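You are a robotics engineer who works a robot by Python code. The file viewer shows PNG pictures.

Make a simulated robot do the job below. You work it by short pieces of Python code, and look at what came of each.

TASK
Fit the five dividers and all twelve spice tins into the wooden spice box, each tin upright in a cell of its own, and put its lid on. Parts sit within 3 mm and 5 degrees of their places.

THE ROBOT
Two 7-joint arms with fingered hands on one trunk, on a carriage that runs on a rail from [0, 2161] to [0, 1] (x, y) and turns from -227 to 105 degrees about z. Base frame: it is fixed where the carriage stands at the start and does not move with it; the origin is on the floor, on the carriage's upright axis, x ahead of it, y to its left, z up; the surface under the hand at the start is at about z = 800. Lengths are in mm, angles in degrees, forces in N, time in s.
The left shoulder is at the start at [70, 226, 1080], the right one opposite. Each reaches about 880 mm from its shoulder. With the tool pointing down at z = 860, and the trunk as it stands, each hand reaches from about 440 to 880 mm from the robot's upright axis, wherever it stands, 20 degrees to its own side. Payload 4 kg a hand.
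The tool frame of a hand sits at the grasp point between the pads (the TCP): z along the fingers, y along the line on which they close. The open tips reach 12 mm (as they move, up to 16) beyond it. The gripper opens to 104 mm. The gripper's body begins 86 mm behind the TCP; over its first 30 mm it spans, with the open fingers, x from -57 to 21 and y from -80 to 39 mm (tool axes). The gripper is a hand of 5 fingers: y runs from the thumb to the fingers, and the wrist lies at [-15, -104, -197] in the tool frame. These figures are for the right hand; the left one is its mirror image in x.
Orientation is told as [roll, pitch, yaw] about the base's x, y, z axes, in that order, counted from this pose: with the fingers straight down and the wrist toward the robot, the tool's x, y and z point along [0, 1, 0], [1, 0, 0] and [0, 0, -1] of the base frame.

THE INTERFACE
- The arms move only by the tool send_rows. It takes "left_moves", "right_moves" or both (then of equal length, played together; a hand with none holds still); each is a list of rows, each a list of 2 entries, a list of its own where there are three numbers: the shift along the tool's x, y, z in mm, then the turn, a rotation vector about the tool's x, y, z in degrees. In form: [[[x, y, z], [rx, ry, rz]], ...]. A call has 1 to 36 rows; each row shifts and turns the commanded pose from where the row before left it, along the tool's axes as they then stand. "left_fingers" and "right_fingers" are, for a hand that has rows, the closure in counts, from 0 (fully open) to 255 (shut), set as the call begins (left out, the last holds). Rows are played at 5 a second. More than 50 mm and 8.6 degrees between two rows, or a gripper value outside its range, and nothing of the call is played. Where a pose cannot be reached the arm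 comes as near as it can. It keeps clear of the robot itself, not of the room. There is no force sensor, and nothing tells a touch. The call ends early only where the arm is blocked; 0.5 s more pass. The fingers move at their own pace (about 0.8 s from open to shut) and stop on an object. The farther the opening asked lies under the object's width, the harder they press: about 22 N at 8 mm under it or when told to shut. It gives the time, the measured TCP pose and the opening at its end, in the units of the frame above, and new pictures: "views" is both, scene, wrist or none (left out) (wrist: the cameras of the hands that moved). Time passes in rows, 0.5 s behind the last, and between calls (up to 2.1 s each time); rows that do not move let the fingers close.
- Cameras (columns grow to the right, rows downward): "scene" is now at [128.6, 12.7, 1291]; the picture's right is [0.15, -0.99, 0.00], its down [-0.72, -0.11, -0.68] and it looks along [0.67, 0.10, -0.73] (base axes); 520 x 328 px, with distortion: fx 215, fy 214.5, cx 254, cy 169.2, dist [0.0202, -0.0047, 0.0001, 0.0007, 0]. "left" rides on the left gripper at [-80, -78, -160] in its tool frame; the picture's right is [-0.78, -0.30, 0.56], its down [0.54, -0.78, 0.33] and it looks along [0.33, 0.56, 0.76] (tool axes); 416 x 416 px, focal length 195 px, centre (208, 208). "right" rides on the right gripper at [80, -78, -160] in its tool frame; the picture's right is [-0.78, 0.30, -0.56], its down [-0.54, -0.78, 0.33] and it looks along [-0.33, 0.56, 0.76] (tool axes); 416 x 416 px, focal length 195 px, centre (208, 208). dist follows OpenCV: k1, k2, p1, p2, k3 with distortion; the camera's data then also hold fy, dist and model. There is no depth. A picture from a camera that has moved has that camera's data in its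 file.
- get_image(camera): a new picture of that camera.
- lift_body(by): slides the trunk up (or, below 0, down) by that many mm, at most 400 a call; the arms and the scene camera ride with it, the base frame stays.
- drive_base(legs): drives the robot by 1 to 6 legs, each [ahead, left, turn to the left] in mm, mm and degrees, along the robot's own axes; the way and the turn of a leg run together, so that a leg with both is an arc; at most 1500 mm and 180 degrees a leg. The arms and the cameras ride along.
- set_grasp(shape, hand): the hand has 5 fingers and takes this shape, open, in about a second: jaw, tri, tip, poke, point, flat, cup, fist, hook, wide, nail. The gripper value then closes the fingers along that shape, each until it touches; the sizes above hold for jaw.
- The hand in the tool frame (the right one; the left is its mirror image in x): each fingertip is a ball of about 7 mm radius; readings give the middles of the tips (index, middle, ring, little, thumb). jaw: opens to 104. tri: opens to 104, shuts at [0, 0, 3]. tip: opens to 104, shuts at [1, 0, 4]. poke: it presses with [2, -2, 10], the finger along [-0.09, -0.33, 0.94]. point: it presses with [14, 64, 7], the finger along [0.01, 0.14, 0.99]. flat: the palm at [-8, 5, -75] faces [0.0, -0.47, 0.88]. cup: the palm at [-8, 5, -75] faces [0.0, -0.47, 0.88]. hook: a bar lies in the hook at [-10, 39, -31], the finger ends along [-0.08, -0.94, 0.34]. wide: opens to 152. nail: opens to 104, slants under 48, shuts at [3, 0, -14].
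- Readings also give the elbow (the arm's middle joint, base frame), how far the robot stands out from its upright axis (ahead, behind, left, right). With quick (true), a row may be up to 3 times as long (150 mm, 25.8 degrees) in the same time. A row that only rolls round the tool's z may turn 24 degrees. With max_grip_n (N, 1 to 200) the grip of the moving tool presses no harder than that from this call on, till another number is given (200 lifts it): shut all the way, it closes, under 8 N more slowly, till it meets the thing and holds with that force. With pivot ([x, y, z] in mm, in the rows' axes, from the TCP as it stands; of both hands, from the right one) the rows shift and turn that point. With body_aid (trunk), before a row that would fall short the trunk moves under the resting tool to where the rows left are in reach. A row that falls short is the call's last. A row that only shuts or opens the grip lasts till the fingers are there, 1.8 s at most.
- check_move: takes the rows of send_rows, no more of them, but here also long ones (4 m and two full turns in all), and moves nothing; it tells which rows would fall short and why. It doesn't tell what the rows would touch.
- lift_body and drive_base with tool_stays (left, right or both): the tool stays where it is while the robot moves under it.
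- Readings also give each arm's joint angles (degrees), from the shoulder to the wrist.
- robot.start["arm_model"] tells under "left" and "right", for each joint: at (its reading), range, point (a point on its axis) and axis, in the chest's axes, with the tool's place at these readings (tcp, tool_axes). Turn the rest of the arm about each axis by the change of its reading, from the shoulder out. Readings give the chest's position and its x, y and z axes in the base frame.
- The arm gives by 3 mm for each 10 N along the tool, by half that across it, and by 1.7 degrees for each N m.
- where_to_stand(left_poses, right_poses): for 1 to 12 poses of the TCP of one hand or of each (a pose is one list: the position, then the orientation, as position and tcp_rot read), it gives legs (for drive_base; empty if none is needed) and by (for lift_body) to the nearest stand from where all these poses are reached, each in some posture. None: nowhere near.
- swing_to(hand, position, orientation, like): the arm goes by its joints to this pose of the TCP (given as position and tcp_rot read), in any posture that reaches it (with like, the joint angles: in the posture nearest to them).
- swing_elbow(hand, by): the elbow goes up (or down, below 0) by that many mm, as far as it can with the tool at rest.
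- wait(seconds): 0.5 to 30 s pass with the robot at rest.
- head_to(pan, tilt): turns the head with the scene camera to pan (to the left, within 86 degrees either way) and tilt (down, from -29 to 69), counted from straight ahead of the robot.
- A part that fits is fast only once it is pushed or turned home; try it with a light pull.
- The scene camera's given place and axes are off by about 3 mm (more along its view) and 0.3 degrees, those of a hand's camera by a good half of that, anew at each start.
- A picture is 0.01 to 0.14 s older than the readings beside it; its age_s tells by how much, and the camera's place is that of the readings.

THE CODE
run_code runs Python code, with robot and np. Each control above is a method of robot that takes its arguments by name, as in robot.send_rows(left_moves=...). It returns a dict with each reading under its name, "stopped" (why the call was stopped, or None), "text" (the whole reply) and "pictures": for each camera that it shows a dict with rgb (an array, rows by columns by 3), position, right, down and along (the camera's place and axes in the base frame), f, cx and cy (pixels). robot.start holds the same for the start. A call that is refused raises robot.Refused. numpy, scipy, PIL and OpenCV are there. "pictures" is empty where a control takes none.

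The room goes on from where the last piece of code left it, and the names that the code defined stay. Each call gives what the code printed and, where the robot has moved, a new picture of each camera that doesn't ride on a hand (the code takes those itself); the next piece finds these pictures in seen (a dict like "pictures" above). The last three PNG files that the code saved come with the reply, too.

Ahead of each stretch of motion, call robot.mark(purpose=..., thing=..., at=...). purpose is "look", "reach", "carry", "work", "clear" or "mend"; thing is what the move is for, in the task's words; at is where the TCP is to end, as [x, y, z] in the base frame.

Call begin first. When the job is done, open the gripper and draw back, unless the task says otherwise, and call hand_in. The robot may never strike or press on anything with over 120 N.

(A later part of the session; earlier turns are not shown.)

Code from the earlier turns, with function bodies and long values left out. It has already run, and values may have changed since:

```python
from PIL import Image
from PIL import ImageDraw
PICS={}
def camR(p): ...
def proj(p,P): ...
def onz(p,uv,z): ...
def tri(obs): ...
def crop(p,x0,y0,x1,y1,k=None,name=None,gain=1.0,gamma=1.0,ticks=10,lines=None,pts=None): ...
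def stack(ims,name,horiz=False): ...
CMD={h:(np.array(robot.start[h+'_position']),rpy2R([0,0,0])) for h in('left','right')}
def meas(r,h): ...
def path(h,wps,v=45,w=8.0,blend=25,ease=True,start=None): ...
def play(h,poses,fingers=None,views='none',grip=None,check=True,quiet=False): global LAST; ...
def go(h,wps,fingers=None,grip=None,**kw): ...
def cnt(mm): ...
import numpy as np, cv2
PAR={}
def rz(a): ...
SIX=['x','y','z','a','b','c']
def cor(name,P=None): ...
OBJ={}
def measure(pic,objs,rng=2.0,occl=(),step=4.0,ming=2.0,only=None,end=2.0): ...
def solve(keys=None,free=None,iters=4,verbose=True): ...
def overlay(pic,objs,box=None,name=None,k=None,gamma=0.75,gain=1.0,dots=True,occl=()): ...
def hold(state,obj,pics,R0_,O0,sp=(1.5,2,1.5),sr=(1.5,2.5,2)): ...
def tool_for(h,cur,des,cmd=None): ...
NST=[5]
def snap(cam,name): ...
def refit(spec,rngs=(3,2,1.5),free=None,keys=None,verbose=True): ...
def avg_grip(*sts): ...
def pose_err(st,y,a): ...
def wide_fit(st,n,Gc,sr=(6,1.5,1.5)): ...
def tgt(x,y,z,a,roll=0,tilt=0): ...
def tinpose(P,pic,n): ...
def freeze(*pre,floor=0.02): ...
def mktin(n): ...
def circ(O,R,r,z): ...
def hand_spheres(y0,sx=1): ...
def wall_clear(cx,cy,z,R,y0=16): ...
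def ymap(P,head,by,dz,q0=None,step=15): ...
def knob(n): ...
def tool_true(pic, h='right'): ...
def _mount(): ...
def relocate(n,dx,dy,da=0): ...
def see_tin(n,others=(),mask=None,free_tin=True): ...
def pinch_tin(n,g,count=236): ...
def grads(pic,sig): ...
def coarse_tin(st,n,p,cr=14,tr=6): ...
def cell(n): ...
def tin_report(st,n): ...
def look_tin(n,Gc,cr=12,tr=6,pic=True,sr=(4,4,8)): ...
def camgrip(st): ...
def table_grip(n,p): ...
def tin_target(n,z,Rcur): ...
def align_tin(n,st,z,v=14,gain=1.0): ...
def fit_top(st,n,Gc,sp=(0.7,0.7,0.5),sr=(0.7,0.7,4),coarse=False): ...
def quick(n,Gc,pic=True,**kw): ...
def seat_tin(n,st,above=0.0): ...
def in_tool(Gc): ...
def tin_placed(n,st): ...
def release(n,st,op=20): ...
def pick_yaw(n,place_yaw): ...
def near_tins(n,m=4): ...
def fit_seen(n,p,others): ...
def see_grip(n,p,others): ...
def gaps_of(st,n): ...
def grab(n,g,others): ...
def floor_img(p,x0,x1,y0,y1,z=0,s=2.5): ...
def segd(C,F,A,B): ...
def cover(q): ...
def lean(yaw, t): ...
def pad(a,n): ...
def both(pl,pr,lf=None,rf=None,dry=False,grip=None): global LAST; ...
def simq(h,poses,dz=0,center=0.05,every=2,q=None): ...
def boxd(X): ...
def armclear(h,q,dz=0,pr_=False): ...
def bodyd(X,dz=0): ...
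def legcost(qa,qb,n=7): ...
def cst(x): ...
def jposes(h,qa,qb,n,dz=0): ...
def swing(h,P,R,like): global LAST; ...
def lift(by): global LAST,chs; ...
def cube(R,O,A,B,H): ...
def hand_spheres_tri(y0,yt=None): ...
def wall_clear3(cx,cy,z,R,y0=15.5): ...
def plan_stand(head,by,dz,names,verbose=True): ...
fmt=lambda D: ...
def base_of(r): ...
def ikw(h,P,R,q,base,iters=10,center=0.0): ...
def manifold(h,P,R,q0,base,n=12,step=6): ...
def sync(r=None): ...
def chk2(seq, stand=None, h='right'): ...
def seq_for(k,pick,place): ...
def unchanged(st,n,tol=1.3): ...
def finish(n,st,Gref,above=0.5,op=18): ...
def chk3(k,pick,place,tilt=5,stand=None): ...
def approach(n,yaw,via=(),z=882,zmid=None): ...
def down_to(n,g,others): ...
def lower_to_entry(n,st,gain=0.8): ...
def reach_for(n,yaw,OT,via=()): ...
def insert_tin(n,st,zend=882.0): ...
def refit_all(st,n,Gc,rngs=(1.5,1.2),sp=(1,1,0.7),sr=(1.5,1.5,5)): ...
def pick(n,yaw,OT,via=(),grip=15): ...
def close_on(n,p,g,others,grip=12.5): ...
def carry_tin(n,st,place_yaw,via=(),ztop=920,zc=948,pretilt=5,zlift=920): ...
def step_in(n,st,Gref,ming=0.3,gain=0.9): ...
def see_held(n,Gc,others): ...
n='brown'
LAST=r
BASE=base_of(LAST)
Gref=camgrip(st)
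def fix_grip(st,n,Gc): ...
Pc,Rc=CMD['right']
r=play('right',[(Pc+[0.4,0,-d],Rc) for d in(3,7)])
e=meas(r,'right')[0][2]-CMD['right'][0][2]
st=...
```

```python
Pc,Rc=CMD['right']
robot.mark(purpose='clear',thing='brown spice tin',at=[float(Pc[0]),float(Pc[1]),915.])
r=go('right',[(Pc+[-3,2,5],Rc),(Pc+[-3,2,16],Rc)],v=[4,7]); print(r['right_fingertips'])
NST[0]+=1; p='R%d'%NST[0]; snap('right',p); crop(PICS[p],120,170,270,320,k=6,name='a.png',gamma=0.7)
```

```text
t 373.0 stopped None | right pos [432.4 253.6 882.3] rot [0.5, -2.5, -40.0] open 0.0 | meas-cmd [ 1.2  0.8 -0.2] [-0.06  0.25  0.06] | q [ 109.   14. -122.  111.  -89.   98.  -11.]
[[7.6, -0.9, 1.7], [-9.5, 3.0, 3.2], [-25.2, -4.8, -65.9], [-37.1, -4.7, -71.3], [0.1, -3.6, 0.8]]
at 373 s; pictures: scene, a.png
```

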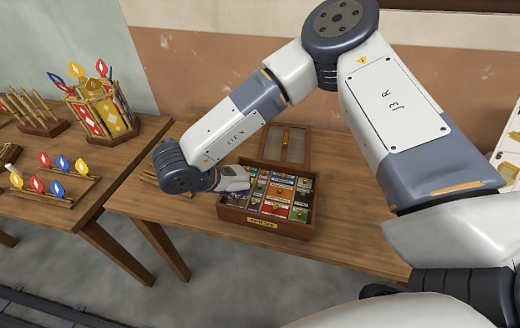

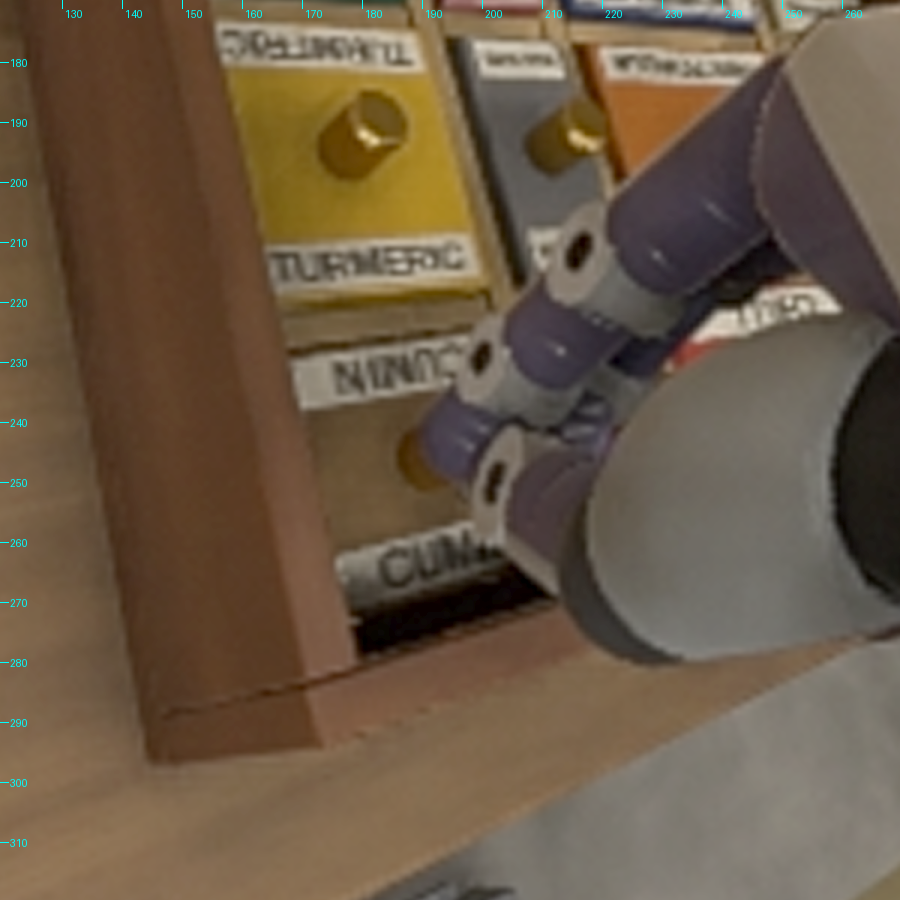

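```python
import inspect
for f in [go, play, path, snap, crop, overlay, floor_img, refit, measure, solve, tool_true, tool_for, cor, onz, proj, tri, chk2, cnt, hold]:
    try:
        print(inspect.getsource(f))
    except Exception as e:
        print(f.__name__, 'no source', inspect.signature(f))
print(CMD, BASE, NST)
print({k:(type(v)) for k,v in OBJ.items()})
```

```text
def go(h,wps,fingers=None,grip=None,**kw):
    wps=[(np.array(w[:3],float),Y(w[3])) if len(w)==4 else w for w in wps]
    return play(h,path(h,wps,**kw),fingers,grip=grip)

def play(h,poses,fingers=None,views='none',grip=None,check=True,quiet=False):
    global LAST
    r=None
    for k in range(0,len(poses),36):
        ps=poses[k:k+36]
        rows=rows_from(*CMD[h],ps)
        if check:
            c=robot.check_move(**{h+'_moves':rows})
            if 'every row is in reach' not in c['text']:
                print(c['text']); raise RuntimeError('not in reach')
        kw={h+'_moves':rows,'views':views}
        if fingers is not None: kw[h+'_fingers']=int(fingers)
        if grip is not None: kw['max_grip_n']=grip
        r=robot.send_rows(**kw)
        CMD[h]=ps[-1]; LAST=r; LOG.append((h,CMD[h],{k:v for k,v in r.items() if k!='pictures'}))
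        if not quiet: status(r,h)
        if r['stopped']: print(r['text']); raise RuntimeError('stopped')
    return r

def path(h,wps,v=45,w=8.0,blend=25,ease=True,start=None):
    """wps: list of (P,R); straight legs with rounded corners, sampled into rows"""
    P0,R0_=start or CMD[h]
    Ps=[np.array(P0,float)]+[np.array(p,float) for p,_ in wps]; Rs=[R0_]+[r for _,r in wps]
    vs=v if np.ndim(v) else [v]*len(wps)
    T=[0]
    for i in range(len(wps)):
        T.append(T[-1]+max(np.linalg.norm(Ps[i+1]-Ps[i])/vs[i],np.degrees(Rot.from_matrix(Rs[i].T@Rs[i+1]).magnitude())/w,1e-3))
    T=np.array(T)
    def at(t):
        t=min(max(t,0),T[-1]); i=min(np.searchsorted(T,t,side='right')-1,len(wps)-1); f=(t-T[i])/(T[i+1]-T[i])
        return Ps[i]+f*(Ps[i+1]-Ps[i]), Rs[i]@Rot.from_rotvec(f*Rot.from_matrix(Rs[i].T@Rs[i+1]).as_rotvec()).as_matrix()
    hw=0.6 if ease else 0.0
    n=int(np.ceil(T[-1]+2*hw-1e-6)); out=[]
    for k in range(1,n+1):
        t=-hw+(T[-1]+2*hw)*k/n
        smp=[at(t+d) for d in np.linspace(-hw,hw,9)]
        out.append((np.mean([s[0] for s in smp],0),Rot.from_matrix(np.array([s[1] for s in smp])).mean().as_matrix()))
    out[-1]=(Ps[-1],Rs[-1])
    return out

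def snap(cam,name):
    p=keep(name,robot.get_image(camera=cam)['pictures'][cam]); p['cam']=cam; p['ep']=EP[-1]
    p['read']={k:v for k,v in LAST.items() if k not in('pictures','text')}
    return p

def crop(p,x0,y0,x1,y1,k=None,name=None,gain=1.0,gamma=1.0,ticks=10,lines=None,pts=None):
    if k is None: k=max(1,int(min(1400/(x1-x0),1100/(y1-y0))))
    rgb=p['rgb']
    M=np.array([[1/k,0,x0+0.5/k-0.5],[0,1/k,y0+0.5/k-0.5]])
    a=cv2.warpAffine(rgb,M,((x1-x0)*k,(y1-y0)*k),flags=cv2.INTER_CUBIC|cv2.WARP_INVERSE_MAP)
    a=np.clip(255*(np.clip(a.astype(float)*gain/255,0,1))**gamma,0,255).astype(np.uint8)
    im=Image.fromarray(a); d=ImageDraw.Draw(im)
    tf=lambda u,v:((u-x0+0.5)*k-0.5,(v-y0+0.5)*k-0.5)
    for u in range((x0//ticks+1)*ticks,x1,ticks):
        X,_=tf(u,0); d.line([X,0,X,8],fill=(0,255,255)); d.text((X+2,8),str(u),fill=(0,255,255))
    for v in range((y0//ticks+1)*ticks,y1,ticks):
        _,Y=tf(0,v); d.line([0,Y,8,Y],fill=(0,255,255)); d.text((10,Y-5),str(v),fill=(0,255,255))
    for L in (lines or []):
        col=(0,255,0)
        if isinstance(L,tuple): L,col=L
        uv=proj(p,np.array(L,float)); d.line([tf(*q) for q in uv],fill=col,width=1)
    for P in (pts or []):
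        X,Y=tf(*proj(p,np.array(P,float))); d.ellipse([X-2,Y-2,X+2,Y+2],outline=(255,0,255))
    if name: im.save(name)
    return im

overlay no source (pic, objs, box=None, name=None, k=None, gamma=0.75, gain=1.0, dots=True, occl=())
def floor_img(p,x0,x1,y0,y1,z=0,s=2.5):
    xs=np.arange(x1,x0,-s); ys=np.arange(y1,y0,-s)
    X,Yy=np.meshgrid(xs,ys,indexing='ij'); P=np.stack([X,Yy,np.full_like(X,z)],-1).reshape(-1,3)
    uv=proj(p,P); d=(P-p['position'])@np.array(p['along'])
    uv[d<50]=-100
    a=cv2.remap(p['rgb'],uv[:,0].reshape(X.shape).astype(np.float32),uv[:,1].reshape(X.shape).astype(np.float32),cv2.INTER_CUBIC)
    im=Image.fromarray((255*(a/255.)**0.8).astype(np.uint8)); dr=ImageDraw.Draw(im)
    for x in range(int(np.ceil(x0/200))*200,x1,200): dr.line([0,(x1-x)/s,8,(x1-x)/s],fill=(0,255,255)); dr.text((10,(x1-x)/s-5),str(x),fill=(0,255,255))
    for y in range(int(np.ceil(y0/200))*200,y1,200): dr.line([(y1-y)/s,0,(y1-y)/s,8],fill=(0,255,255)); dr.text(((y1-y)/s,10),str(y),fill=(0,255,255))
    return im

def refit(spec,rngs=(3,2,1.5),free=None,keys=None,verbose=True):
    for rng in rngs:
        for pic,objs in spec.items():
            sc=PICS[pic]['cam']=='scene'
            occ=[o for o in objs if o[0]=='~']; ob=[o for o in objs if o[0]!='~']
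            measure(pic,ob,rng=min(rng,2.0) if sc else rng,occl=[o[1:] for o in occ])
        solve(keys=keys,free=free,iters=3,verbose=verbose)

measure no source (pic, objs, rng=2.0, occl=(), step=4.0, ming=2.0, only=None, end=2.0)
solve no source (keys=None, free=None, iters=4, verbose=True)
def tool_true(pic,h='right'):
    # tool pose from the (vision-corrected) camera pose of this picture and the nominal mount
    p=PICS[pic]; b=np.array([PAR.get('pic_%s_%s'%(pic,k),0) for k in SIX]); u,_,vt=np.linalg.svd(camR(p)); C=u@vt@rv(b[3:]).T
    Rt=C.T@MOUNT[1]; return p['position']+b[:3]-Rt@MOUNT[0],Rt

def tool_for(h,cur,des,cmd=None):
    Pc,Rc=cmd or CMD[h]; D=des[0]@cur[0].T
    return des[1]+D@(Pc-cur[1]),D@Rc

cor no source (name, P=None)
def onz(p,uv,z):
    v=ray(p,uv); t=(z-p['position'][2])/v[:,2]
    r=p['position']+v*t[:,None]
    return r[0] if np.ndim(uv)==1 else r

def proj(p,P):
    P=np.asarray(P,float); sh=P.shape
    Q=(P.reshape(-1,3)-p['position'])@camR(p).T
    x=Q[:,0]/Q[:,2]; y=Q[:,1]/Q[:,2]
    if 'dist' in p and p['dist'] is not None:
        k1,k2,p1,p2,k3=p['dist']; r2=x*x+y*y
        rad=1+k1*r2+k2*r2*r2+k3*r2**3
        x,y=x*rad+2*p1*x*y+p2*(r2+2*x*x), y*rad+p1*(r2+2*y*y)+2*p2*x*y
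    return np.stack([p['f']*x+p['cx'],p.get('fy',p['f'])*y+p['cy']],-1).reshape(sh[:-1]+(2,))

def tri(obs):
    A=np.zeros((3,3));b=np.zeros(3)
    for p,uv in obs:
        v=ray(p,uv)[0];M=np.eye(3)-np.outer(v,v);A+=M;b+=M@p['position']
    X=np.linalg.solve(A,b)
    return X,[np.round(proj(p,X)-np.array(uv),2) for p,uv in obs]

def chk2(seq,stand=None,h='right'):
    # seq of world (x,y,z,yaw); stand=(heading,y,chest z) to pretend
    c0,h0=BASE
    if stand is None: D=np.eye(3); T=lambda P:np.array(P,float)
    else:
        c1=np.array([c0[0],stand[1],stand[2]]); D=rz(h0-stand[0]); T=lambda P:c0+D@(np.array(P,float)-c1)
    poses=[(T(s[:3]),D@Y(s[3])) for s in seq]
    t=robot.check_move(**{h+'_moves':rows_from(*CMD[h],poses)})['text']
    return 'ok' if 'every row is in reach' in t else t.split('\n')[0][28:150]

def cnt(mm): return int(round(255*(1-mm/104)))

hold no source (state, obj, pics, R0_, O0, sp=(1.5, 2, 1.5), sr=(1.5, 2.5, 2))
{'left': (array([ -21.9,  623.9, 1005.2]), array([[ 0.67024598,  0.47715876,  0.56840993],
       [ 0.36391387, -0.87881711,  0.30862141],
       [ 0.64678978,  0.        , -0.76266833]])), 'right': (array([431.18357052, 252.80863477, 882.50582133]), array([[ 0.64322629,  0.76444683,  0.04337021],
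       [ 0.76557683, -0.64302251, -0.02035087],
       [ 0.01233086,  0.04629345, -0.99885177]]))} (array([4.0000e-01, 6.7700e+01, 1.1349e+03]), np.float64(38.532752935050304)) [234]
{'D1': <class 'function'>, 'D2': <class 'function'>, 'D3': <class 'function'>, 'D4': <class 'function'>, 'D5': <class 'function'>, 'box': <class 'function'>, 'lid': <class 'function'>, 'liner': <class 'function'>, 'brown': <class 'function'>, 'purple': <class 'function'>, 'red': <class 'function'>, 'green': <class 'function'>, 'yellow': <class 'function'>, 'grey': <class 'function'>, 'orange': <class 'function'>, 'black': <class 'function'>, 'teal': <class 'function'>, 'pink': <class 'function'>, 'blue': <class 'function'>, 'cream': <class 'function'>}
at 373 s; pictures: none, as the robot has not moved
```

```python
s=snap('scene','S234'); 
r=snap('right','R234')
Image.fromarray(s['rgb']).resize((1560,984),Image.BICUBIC).save('a.png')
Image.fromarray(r['rgb']).resize((1040,1040),Image.BICUBIC).save('b.png')
print({k:round(v,2) for k,v in PAR.items() if 'lid' in k and not k.startswith('pic')})
print(OBJ['lid'](PAR))
print([k for k in PICS if 'lid' in k.lower()], [ (k,PICS[k]['ep']) for k in ['L121','L124','R100','R101','L4','Rlid0','Slid0','R226','S207'] if k in PICS])
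print(LAST['text'])
```

```text
{'lid_x': np.float64(769.28), 'lid_y': np.float64(158.86), 'lid_a': np.float64(3.71), 'lid_L': np.float64(254.43), 'lid_W': np.float64(191.57), 'lid_z': np.float64(812.56), 'lid_f': np.float64(20.49), 'lid_m': np.float64(20.0)}
Traceback (most recent call last):
  File "code216", line 6, in <module>
    print(OBJ['lid'](PAR))
          ~~~~~~~~~~^^^^^
TypeError: lid() missing 1 required positional argument: 'pic'
at 373 s; pictures: a.png, b.png
```

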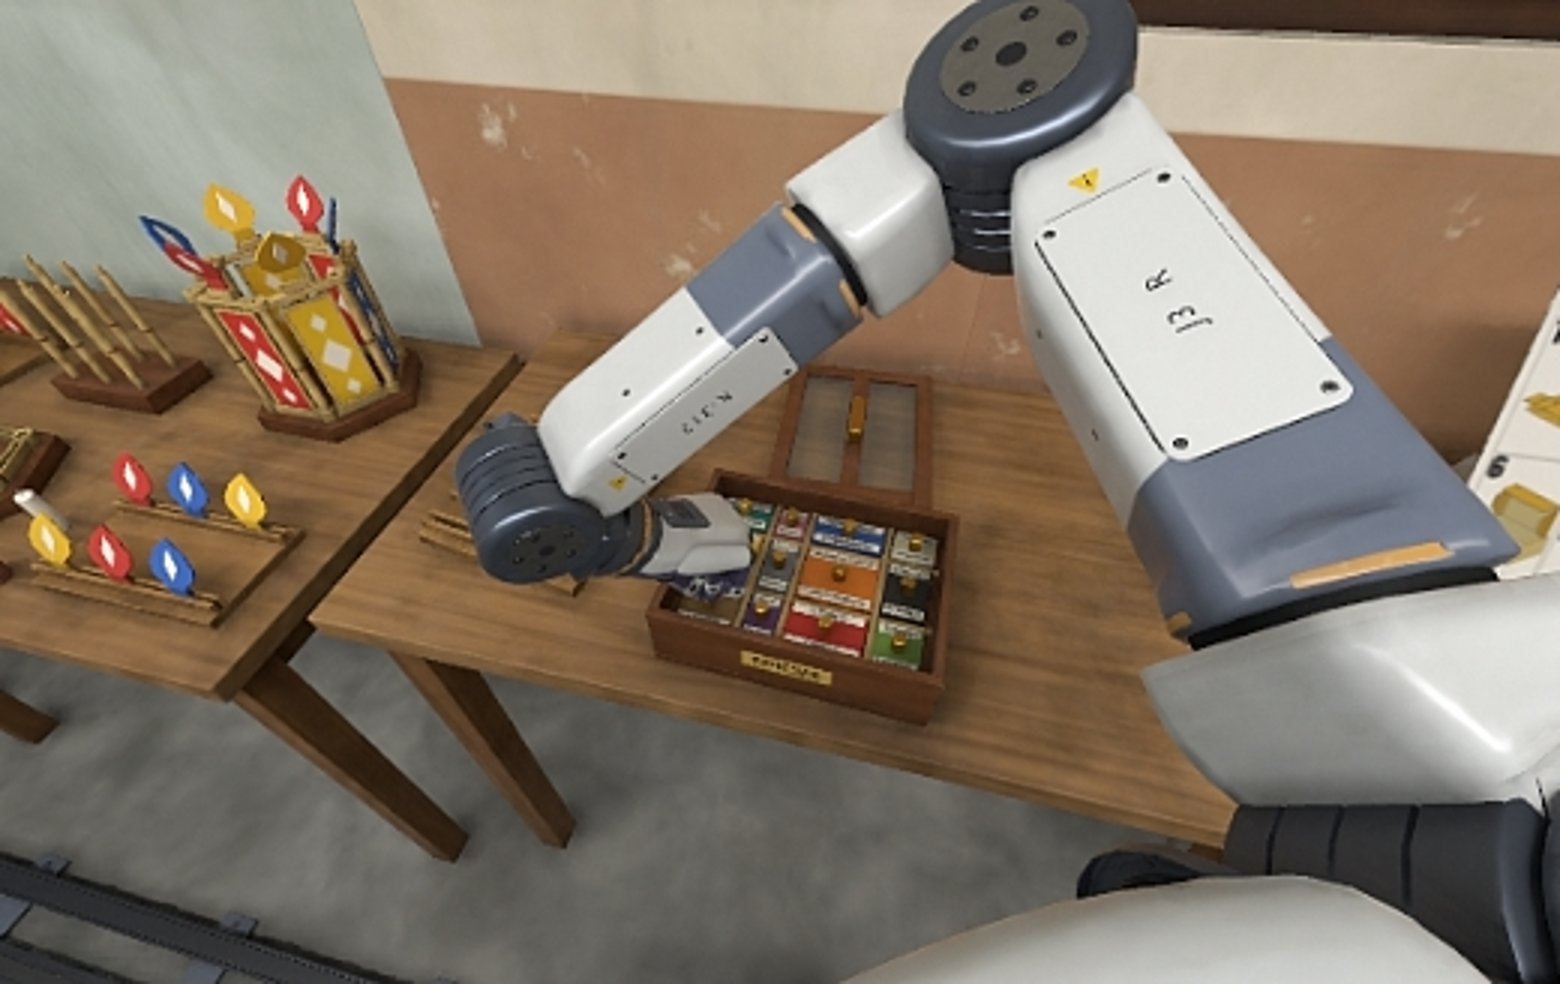

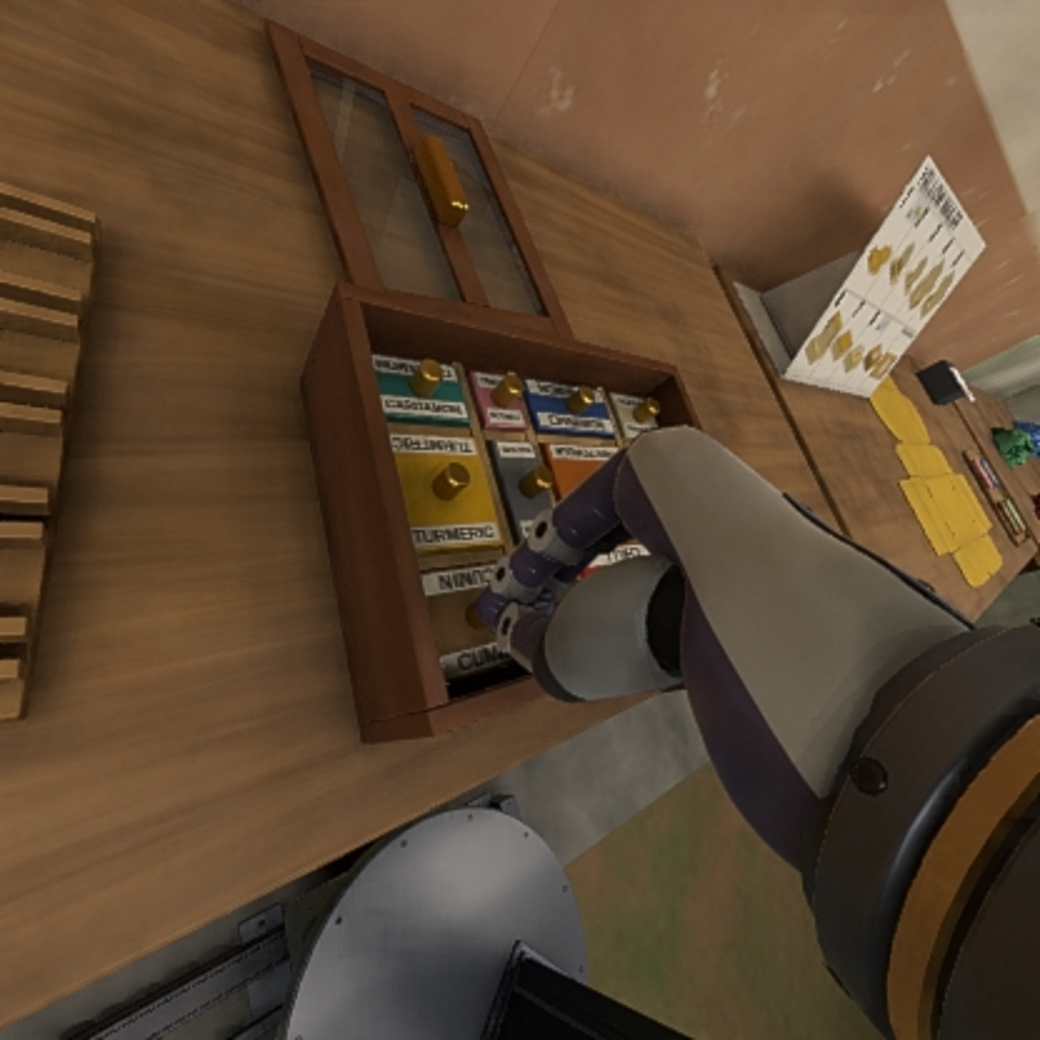

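```python
import dis
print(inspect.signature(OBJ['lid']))
out=OBJ['lid'](PAR,'R234'); print(type(out), len(out)); 
try:
    for e in out[:6]: print(e)
except Exception as ex: print(ex)
# list all pictures that see the lid handle, with distance
rows=[]
for k,p in PICS.items():
    H=np.array([769.3,158.9,825.]); d=(H-p['position']); 
    if d@np.array(p['along'])<50: continue
    uv=proj(p,H); hh,ww=p['rgb'].shape[:2]
    if 5<uv[0]<ww-5 and 5<uv[1]<hh-5: rows.append((np.linalg.norm(d),k,np.round(uv),np.round(p['position']),('pic_%s_x'%k) in PAR))
rows.sort(key=lambda t:t[0])
for r_ in rows[:45]: print(r_)
```

```text
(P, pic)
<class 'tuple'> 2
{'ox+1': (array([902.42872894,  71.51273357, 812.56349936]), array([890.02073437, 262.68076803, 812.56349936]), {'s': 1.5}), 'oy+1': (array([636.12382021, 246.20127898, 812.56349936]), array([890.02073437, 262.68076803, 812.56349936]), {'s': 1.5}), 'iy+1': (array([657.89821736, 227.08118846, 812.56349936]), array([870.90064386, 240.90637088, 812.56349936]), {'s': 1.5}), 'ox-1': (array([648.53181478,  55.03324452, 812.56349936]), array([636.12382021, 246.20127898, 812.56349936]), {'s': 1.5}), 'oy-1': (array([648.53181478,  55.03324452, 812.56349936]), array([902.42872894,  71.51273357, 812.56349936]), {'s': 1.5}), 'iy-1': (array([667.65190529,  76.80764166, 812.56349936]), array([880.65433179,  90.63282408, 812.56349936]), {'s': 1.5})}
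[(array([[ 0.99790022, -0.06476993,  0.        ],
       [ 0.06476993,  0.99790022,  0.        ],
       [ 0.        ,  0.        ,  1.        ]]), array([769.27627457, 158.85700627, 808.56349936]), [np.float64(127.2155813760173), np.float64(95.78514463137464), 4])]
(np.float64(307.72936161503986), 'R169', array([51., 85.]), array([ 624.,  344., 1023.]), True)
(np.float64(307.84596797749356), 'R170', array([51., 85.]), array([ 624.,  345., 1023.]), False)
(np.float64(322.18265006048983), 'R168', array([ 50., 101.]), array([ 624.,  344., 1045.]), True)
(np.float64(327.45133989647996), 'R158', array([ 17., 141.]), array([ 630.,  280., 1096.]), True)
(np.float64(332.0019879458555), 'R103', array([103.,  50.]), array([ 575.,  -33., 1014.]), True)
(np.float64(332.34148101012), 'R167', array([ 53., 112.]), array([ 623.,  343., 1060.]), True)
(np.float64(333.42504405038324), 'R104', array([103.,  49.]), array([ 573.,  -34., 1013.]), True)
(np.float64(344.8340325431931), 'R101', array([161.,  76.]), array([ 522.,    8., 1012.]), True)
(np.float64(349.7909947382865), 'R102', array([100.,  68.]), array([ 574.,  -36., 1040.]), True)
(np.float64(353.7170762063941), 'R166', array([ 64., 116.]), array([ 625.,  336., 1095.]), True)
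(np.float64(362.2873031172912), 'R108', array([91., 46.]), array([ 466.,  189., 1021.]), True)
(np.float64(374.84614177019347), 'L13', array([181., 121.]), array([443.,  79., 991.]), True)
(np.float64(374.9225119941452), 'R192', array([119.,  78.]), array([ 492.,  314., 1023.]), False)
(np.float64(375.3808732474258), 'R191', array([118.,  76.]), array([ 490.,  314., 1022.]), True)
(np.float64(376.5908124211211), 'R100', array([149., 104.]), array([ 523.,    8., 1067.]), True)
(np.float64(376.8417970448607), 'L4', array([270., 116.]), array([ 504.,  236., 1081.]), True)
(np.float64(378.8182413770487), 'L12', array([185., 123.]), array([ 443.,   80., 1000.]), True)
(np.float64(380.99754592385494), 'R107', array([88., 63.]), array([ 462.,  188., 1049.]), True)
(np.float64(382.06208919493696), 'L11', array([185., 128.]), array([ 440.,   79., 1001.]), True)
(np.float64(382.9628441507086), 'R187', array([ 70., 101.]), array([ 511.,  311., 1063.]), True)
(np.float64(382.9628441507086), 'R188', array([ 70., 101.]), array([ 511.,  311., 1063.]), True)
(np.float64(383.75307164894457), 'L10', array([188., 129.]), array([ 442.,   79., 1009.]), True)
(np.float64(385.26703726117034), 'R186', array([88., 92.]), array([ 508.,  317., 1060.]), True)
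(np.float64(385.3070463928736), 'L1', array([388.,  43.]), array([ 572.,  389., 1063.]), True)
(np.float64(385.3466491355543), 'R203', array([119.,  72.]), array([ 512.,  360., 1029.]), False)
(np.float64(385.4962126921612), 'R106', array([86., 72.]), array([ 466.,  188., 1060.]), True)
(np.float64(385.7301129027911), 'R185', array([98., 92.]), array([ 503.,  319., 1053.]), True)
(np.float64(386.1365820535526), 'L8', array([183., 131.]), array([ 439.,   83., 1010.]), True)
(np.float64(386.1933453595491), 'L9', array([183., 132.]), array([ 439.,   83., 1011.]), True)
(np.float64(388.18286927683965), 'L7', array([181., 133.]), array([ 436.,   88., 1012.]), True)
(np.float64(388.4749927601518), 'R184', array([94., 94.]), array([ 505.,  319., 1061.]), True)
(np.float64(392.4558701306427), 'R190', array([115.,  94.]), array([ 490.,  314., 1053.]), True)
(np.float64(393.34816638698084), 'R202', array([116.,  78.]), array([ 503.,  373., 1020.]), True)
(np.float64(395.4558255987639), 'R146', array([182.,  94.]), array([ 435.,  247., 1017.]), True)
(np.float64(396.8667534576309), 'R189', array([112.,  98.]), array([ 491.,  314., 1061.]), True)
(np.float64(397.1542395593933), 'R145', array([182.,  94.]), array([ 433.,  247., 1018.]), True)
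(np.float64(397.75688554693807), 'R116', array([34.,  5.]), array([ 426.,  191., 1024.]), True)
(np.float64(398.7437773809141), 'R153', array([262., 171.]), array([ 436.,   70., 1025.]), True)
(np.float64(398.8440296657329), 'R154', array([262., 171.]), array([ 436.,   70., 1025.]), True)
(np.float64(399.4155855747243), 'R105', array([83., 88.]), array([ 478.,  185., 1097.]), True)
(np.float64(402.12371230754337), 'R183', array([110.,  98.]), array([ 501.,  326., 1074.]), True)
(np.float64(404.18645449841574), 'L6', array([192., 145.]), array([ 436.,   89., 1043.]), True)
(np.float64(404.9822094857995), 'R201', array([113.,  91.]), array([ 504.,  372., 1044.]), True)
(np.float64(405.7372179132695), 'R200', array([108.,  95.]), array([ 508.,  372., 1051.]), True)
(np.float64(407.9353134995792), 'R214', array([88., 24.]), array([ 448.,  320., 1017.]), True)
at 373 s; pictures: none, as the robot has not moved
```

```python
def lidcrop(k,mar=8,kk=None,z0=800,z1=840,lines=None,gamma=0.7,half=(135,102),size=760):
    p=cor(k) if ('pic_%s_x'%k) in PAR else PICS[k]
    Rl=rz(PAR['lid_a']); c=np.array([PAR['lid_x'],PAR['lid_y'],0])
    P=np.array([c+Rl@np.array([a*half[0],b*half[1],z]) for a in(-1,1) for b in(-1,1) for z in(z0,z1)])
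    uv=proj(p,P); hh,ww=p['rgb'].shape[:2]
    x0,y0=np.maximum(uv.min(0)-mar,0).astype(int); x1=int(min(uv[:,0].max()+mar,ww)); y1=int(min(uv[:,1].max()+mar,hh))
    im=crop(p,x0,y0,x1,y1,k=kk or max(1,int(size/max(x1-x0,y1-y0))),gamma=gamma,lines=lines)
    ImageDraw.Draw(im).text((30,30),k,fill=(255,255,0)); return im
def grid(ims,n,name):
    w=max(i.width for i in ims); h=max(i.height for i in ims); m=(len(ims)+n-1)//n
    G=Image.new('RGB',(w*n,h*m))
    for j,i in enumerate(ims): G.paste(i,((j%n)*w,(j//n)*h))
    G.save(name)
grid([lidcrop(k) for k in ['R169','R158','R103','R101']],2,'a.png')
grid([lidcrop(k) for k in ['L13','L4','R153','R146']],2,'b.png')
grid([lidcrop(k) for k in ['L121','L124','Rlid0','R234']],2,'c.png')
```

```text
at 373 s; pictures: a.png, b.png, c.png
```

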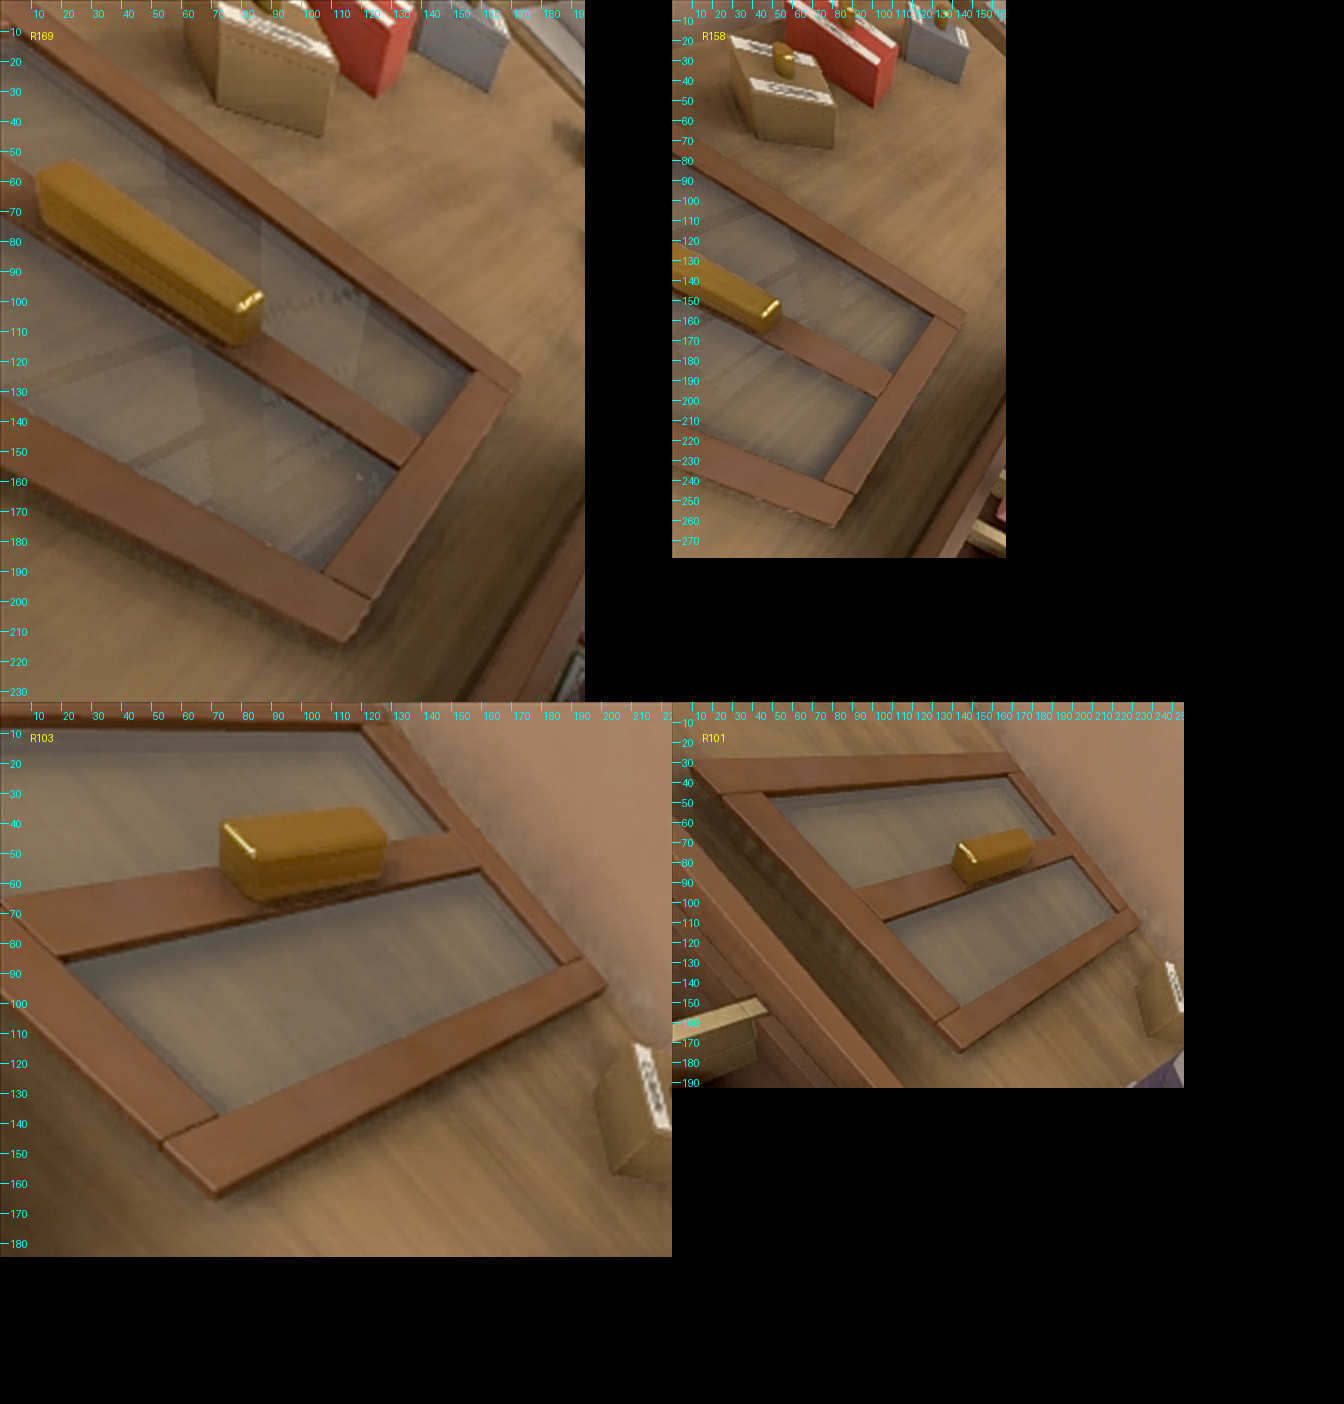

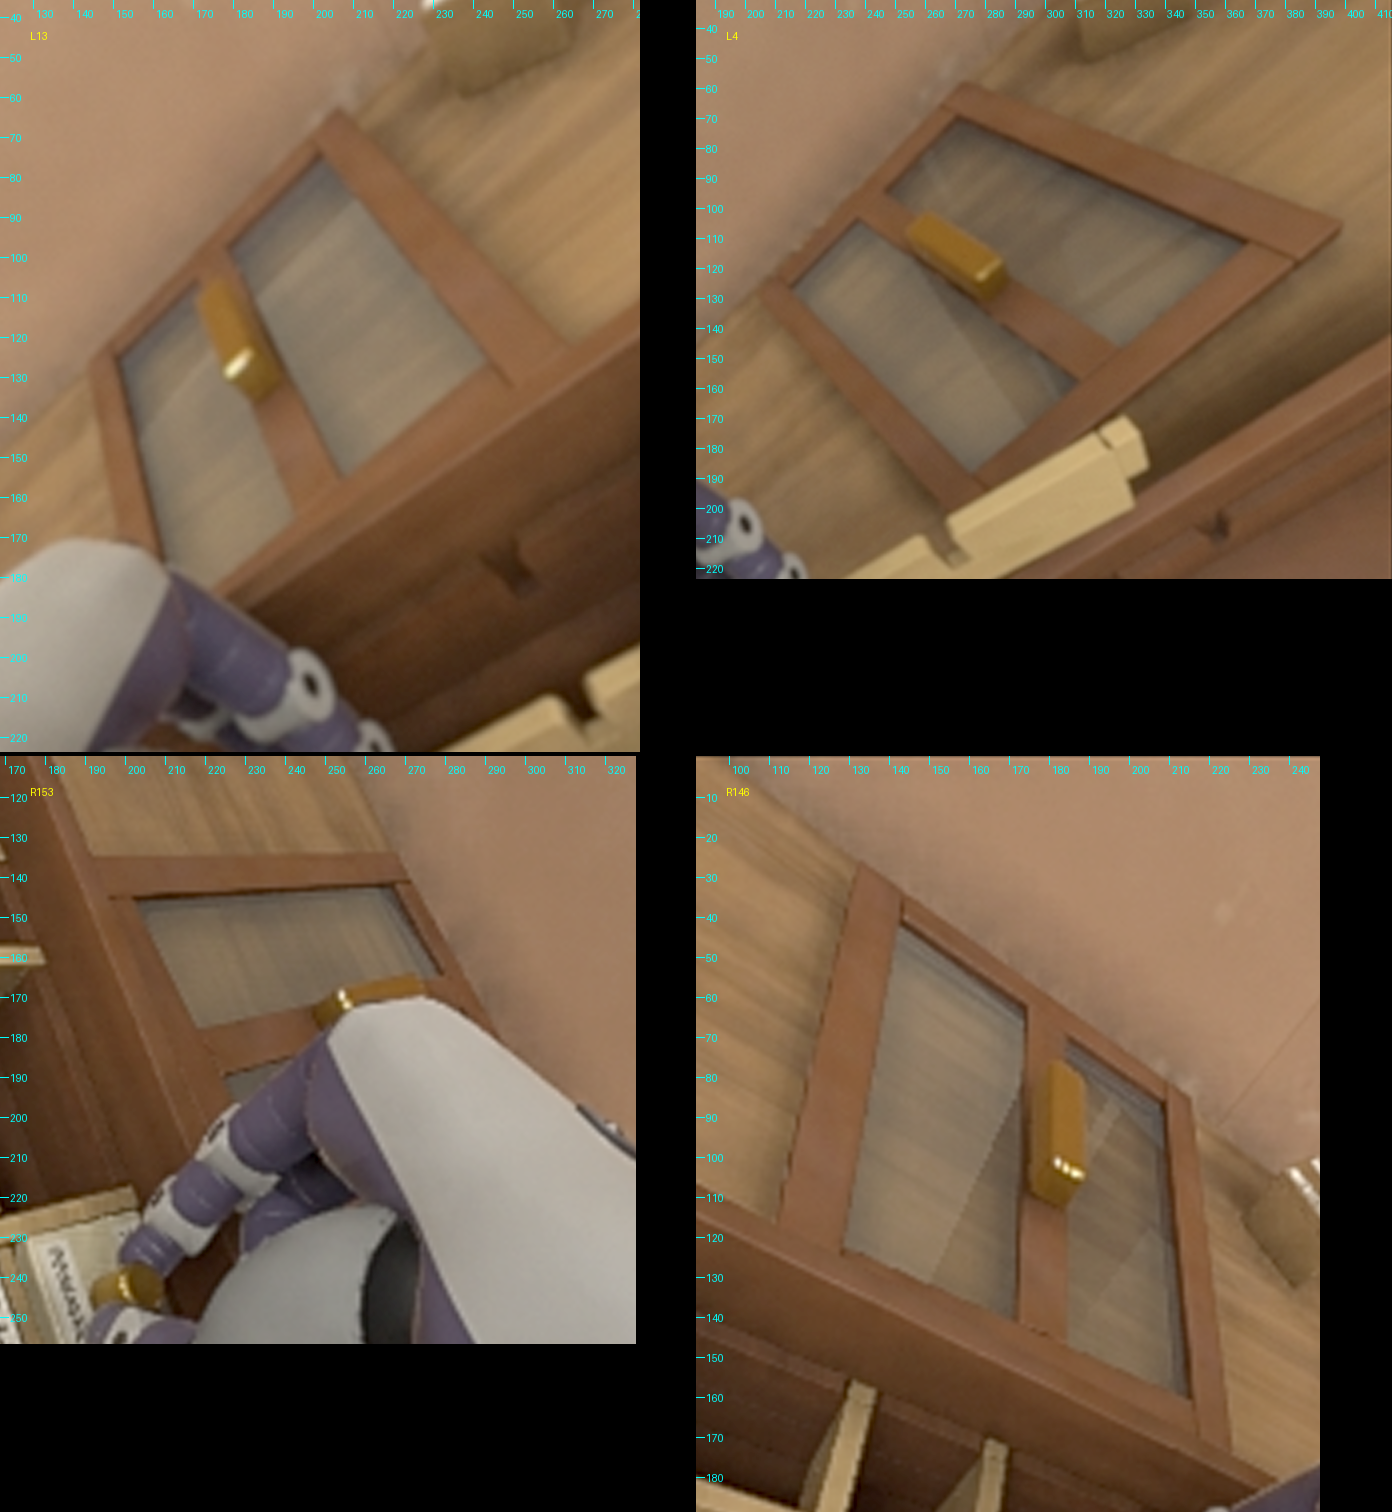

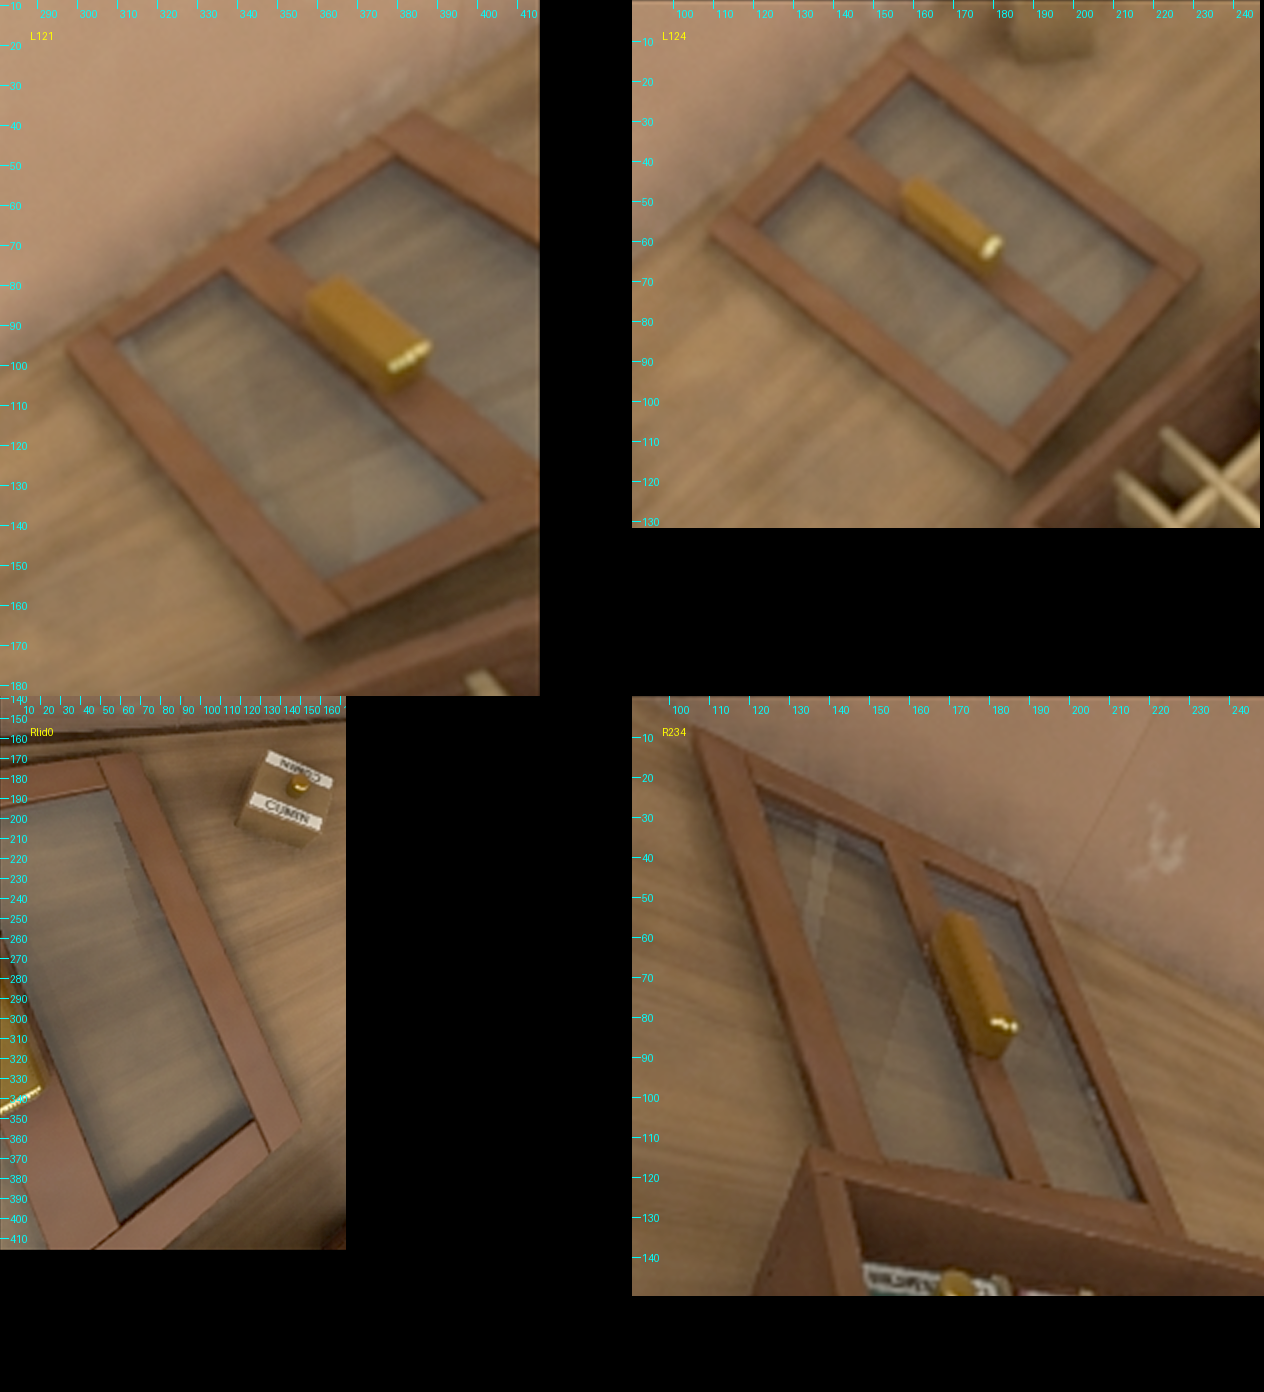

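```python
def lidlines(x,y,a,L,W,z,f,m,hl,hw,hh,th=5):
    Rl=rz(a); c=np.array([x,y,z]); T=lambda pts:[c+Rl@np.array(q,float) for q in pts]
    rect=lambda l,w,zz,y0=0:T([(l/2,y0+w/2,zz),(-l/2,y0+w/2,zz),(-l/2,y0-w/2,zz),(l/2,y0-w/2,zz),(l/2,y0+w/2,zz)])
    pw=(W-2*f-m)/2
    out=[(rect(L,W,0),(0,255,0)),(rect(L-2*f,pw,0,m/2+pw/2),(0,255,0)),(rect(L-2*f,pw,0,-m/2-pw/2),(0,255,0)),
         (rect(hl,hw,hh),(255,0,255)),(rect(hl,hw,0),(0,255,255))]
    return out
LL=lidlines(769.3,158.9,3.71,254.4,191.6,812.5,20.5,20,80,16,16)
grid([lidcrop(k,lines=LL) for k in ['R169','R158','R103','R101']],2,'a.png')
grid([lidcrop(k,lines=LL) for k in ['L13','L4','R153','R146']],2,'b.png')
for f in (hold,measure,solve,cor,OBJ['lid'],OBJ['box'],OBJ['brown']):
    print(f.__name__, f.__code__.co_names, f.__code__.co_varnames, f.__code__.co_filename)
```

```text
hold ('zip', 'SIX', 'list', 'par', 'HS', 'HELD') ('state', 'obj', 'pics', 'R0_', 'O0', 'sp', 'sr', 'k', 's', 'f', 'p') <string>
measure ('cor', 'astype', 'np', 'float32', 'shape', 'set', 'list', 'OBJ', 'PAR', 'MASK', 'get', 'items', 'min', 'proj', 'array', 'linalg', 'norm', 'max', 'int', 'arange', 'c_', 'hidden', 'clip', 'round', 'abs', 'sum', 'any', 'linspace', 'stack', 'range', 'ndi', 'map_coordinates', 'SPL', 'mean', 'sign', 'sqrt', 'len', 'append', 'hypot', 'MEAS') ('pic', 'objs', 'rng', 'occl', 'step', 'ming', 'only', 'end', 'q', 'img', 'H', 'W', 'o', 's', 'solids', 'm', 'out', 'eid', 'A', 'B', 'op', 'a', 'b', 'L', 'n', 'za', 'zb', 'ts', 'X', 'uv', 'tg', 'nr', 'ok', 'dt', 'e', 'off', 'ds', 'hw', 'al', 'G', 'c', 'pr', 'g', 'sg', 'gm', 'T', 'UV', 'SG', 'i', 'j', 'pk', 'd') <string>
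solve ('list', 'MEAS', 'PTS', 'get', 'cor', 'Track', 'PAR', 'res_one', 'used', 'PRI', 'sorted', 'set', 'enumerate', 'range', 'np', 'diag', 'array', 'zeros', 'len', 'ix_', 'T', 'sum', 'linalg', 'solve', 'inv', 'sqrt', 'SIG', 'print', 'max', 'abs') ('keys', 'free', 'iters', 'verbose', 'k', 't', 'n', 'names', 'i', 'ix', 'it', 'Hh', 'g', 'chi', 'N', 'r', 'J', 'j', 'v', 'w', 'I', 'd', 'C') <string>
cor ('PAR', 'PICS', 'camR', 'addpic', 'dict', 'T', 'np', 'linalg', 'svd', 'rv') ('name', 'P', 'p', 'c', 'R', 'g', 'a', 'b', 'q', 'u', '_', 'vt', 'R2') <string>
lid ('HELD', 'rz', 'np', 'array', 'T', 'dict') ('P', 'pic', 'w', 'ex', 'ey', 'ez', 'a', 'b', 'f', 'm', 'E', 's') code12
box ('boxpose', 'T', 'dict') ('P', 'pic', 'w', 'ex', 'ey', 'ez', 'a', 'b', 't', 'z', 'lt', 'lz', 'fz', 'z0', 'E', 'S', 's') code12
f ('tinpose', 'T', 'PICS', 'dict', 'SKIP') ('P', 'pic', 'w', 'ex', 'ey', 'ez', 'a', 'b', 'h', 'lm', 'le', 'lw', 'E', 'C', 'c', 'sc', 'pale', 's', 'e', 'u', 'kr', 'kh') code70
at 373 s; pictures: a.png, b.png
```

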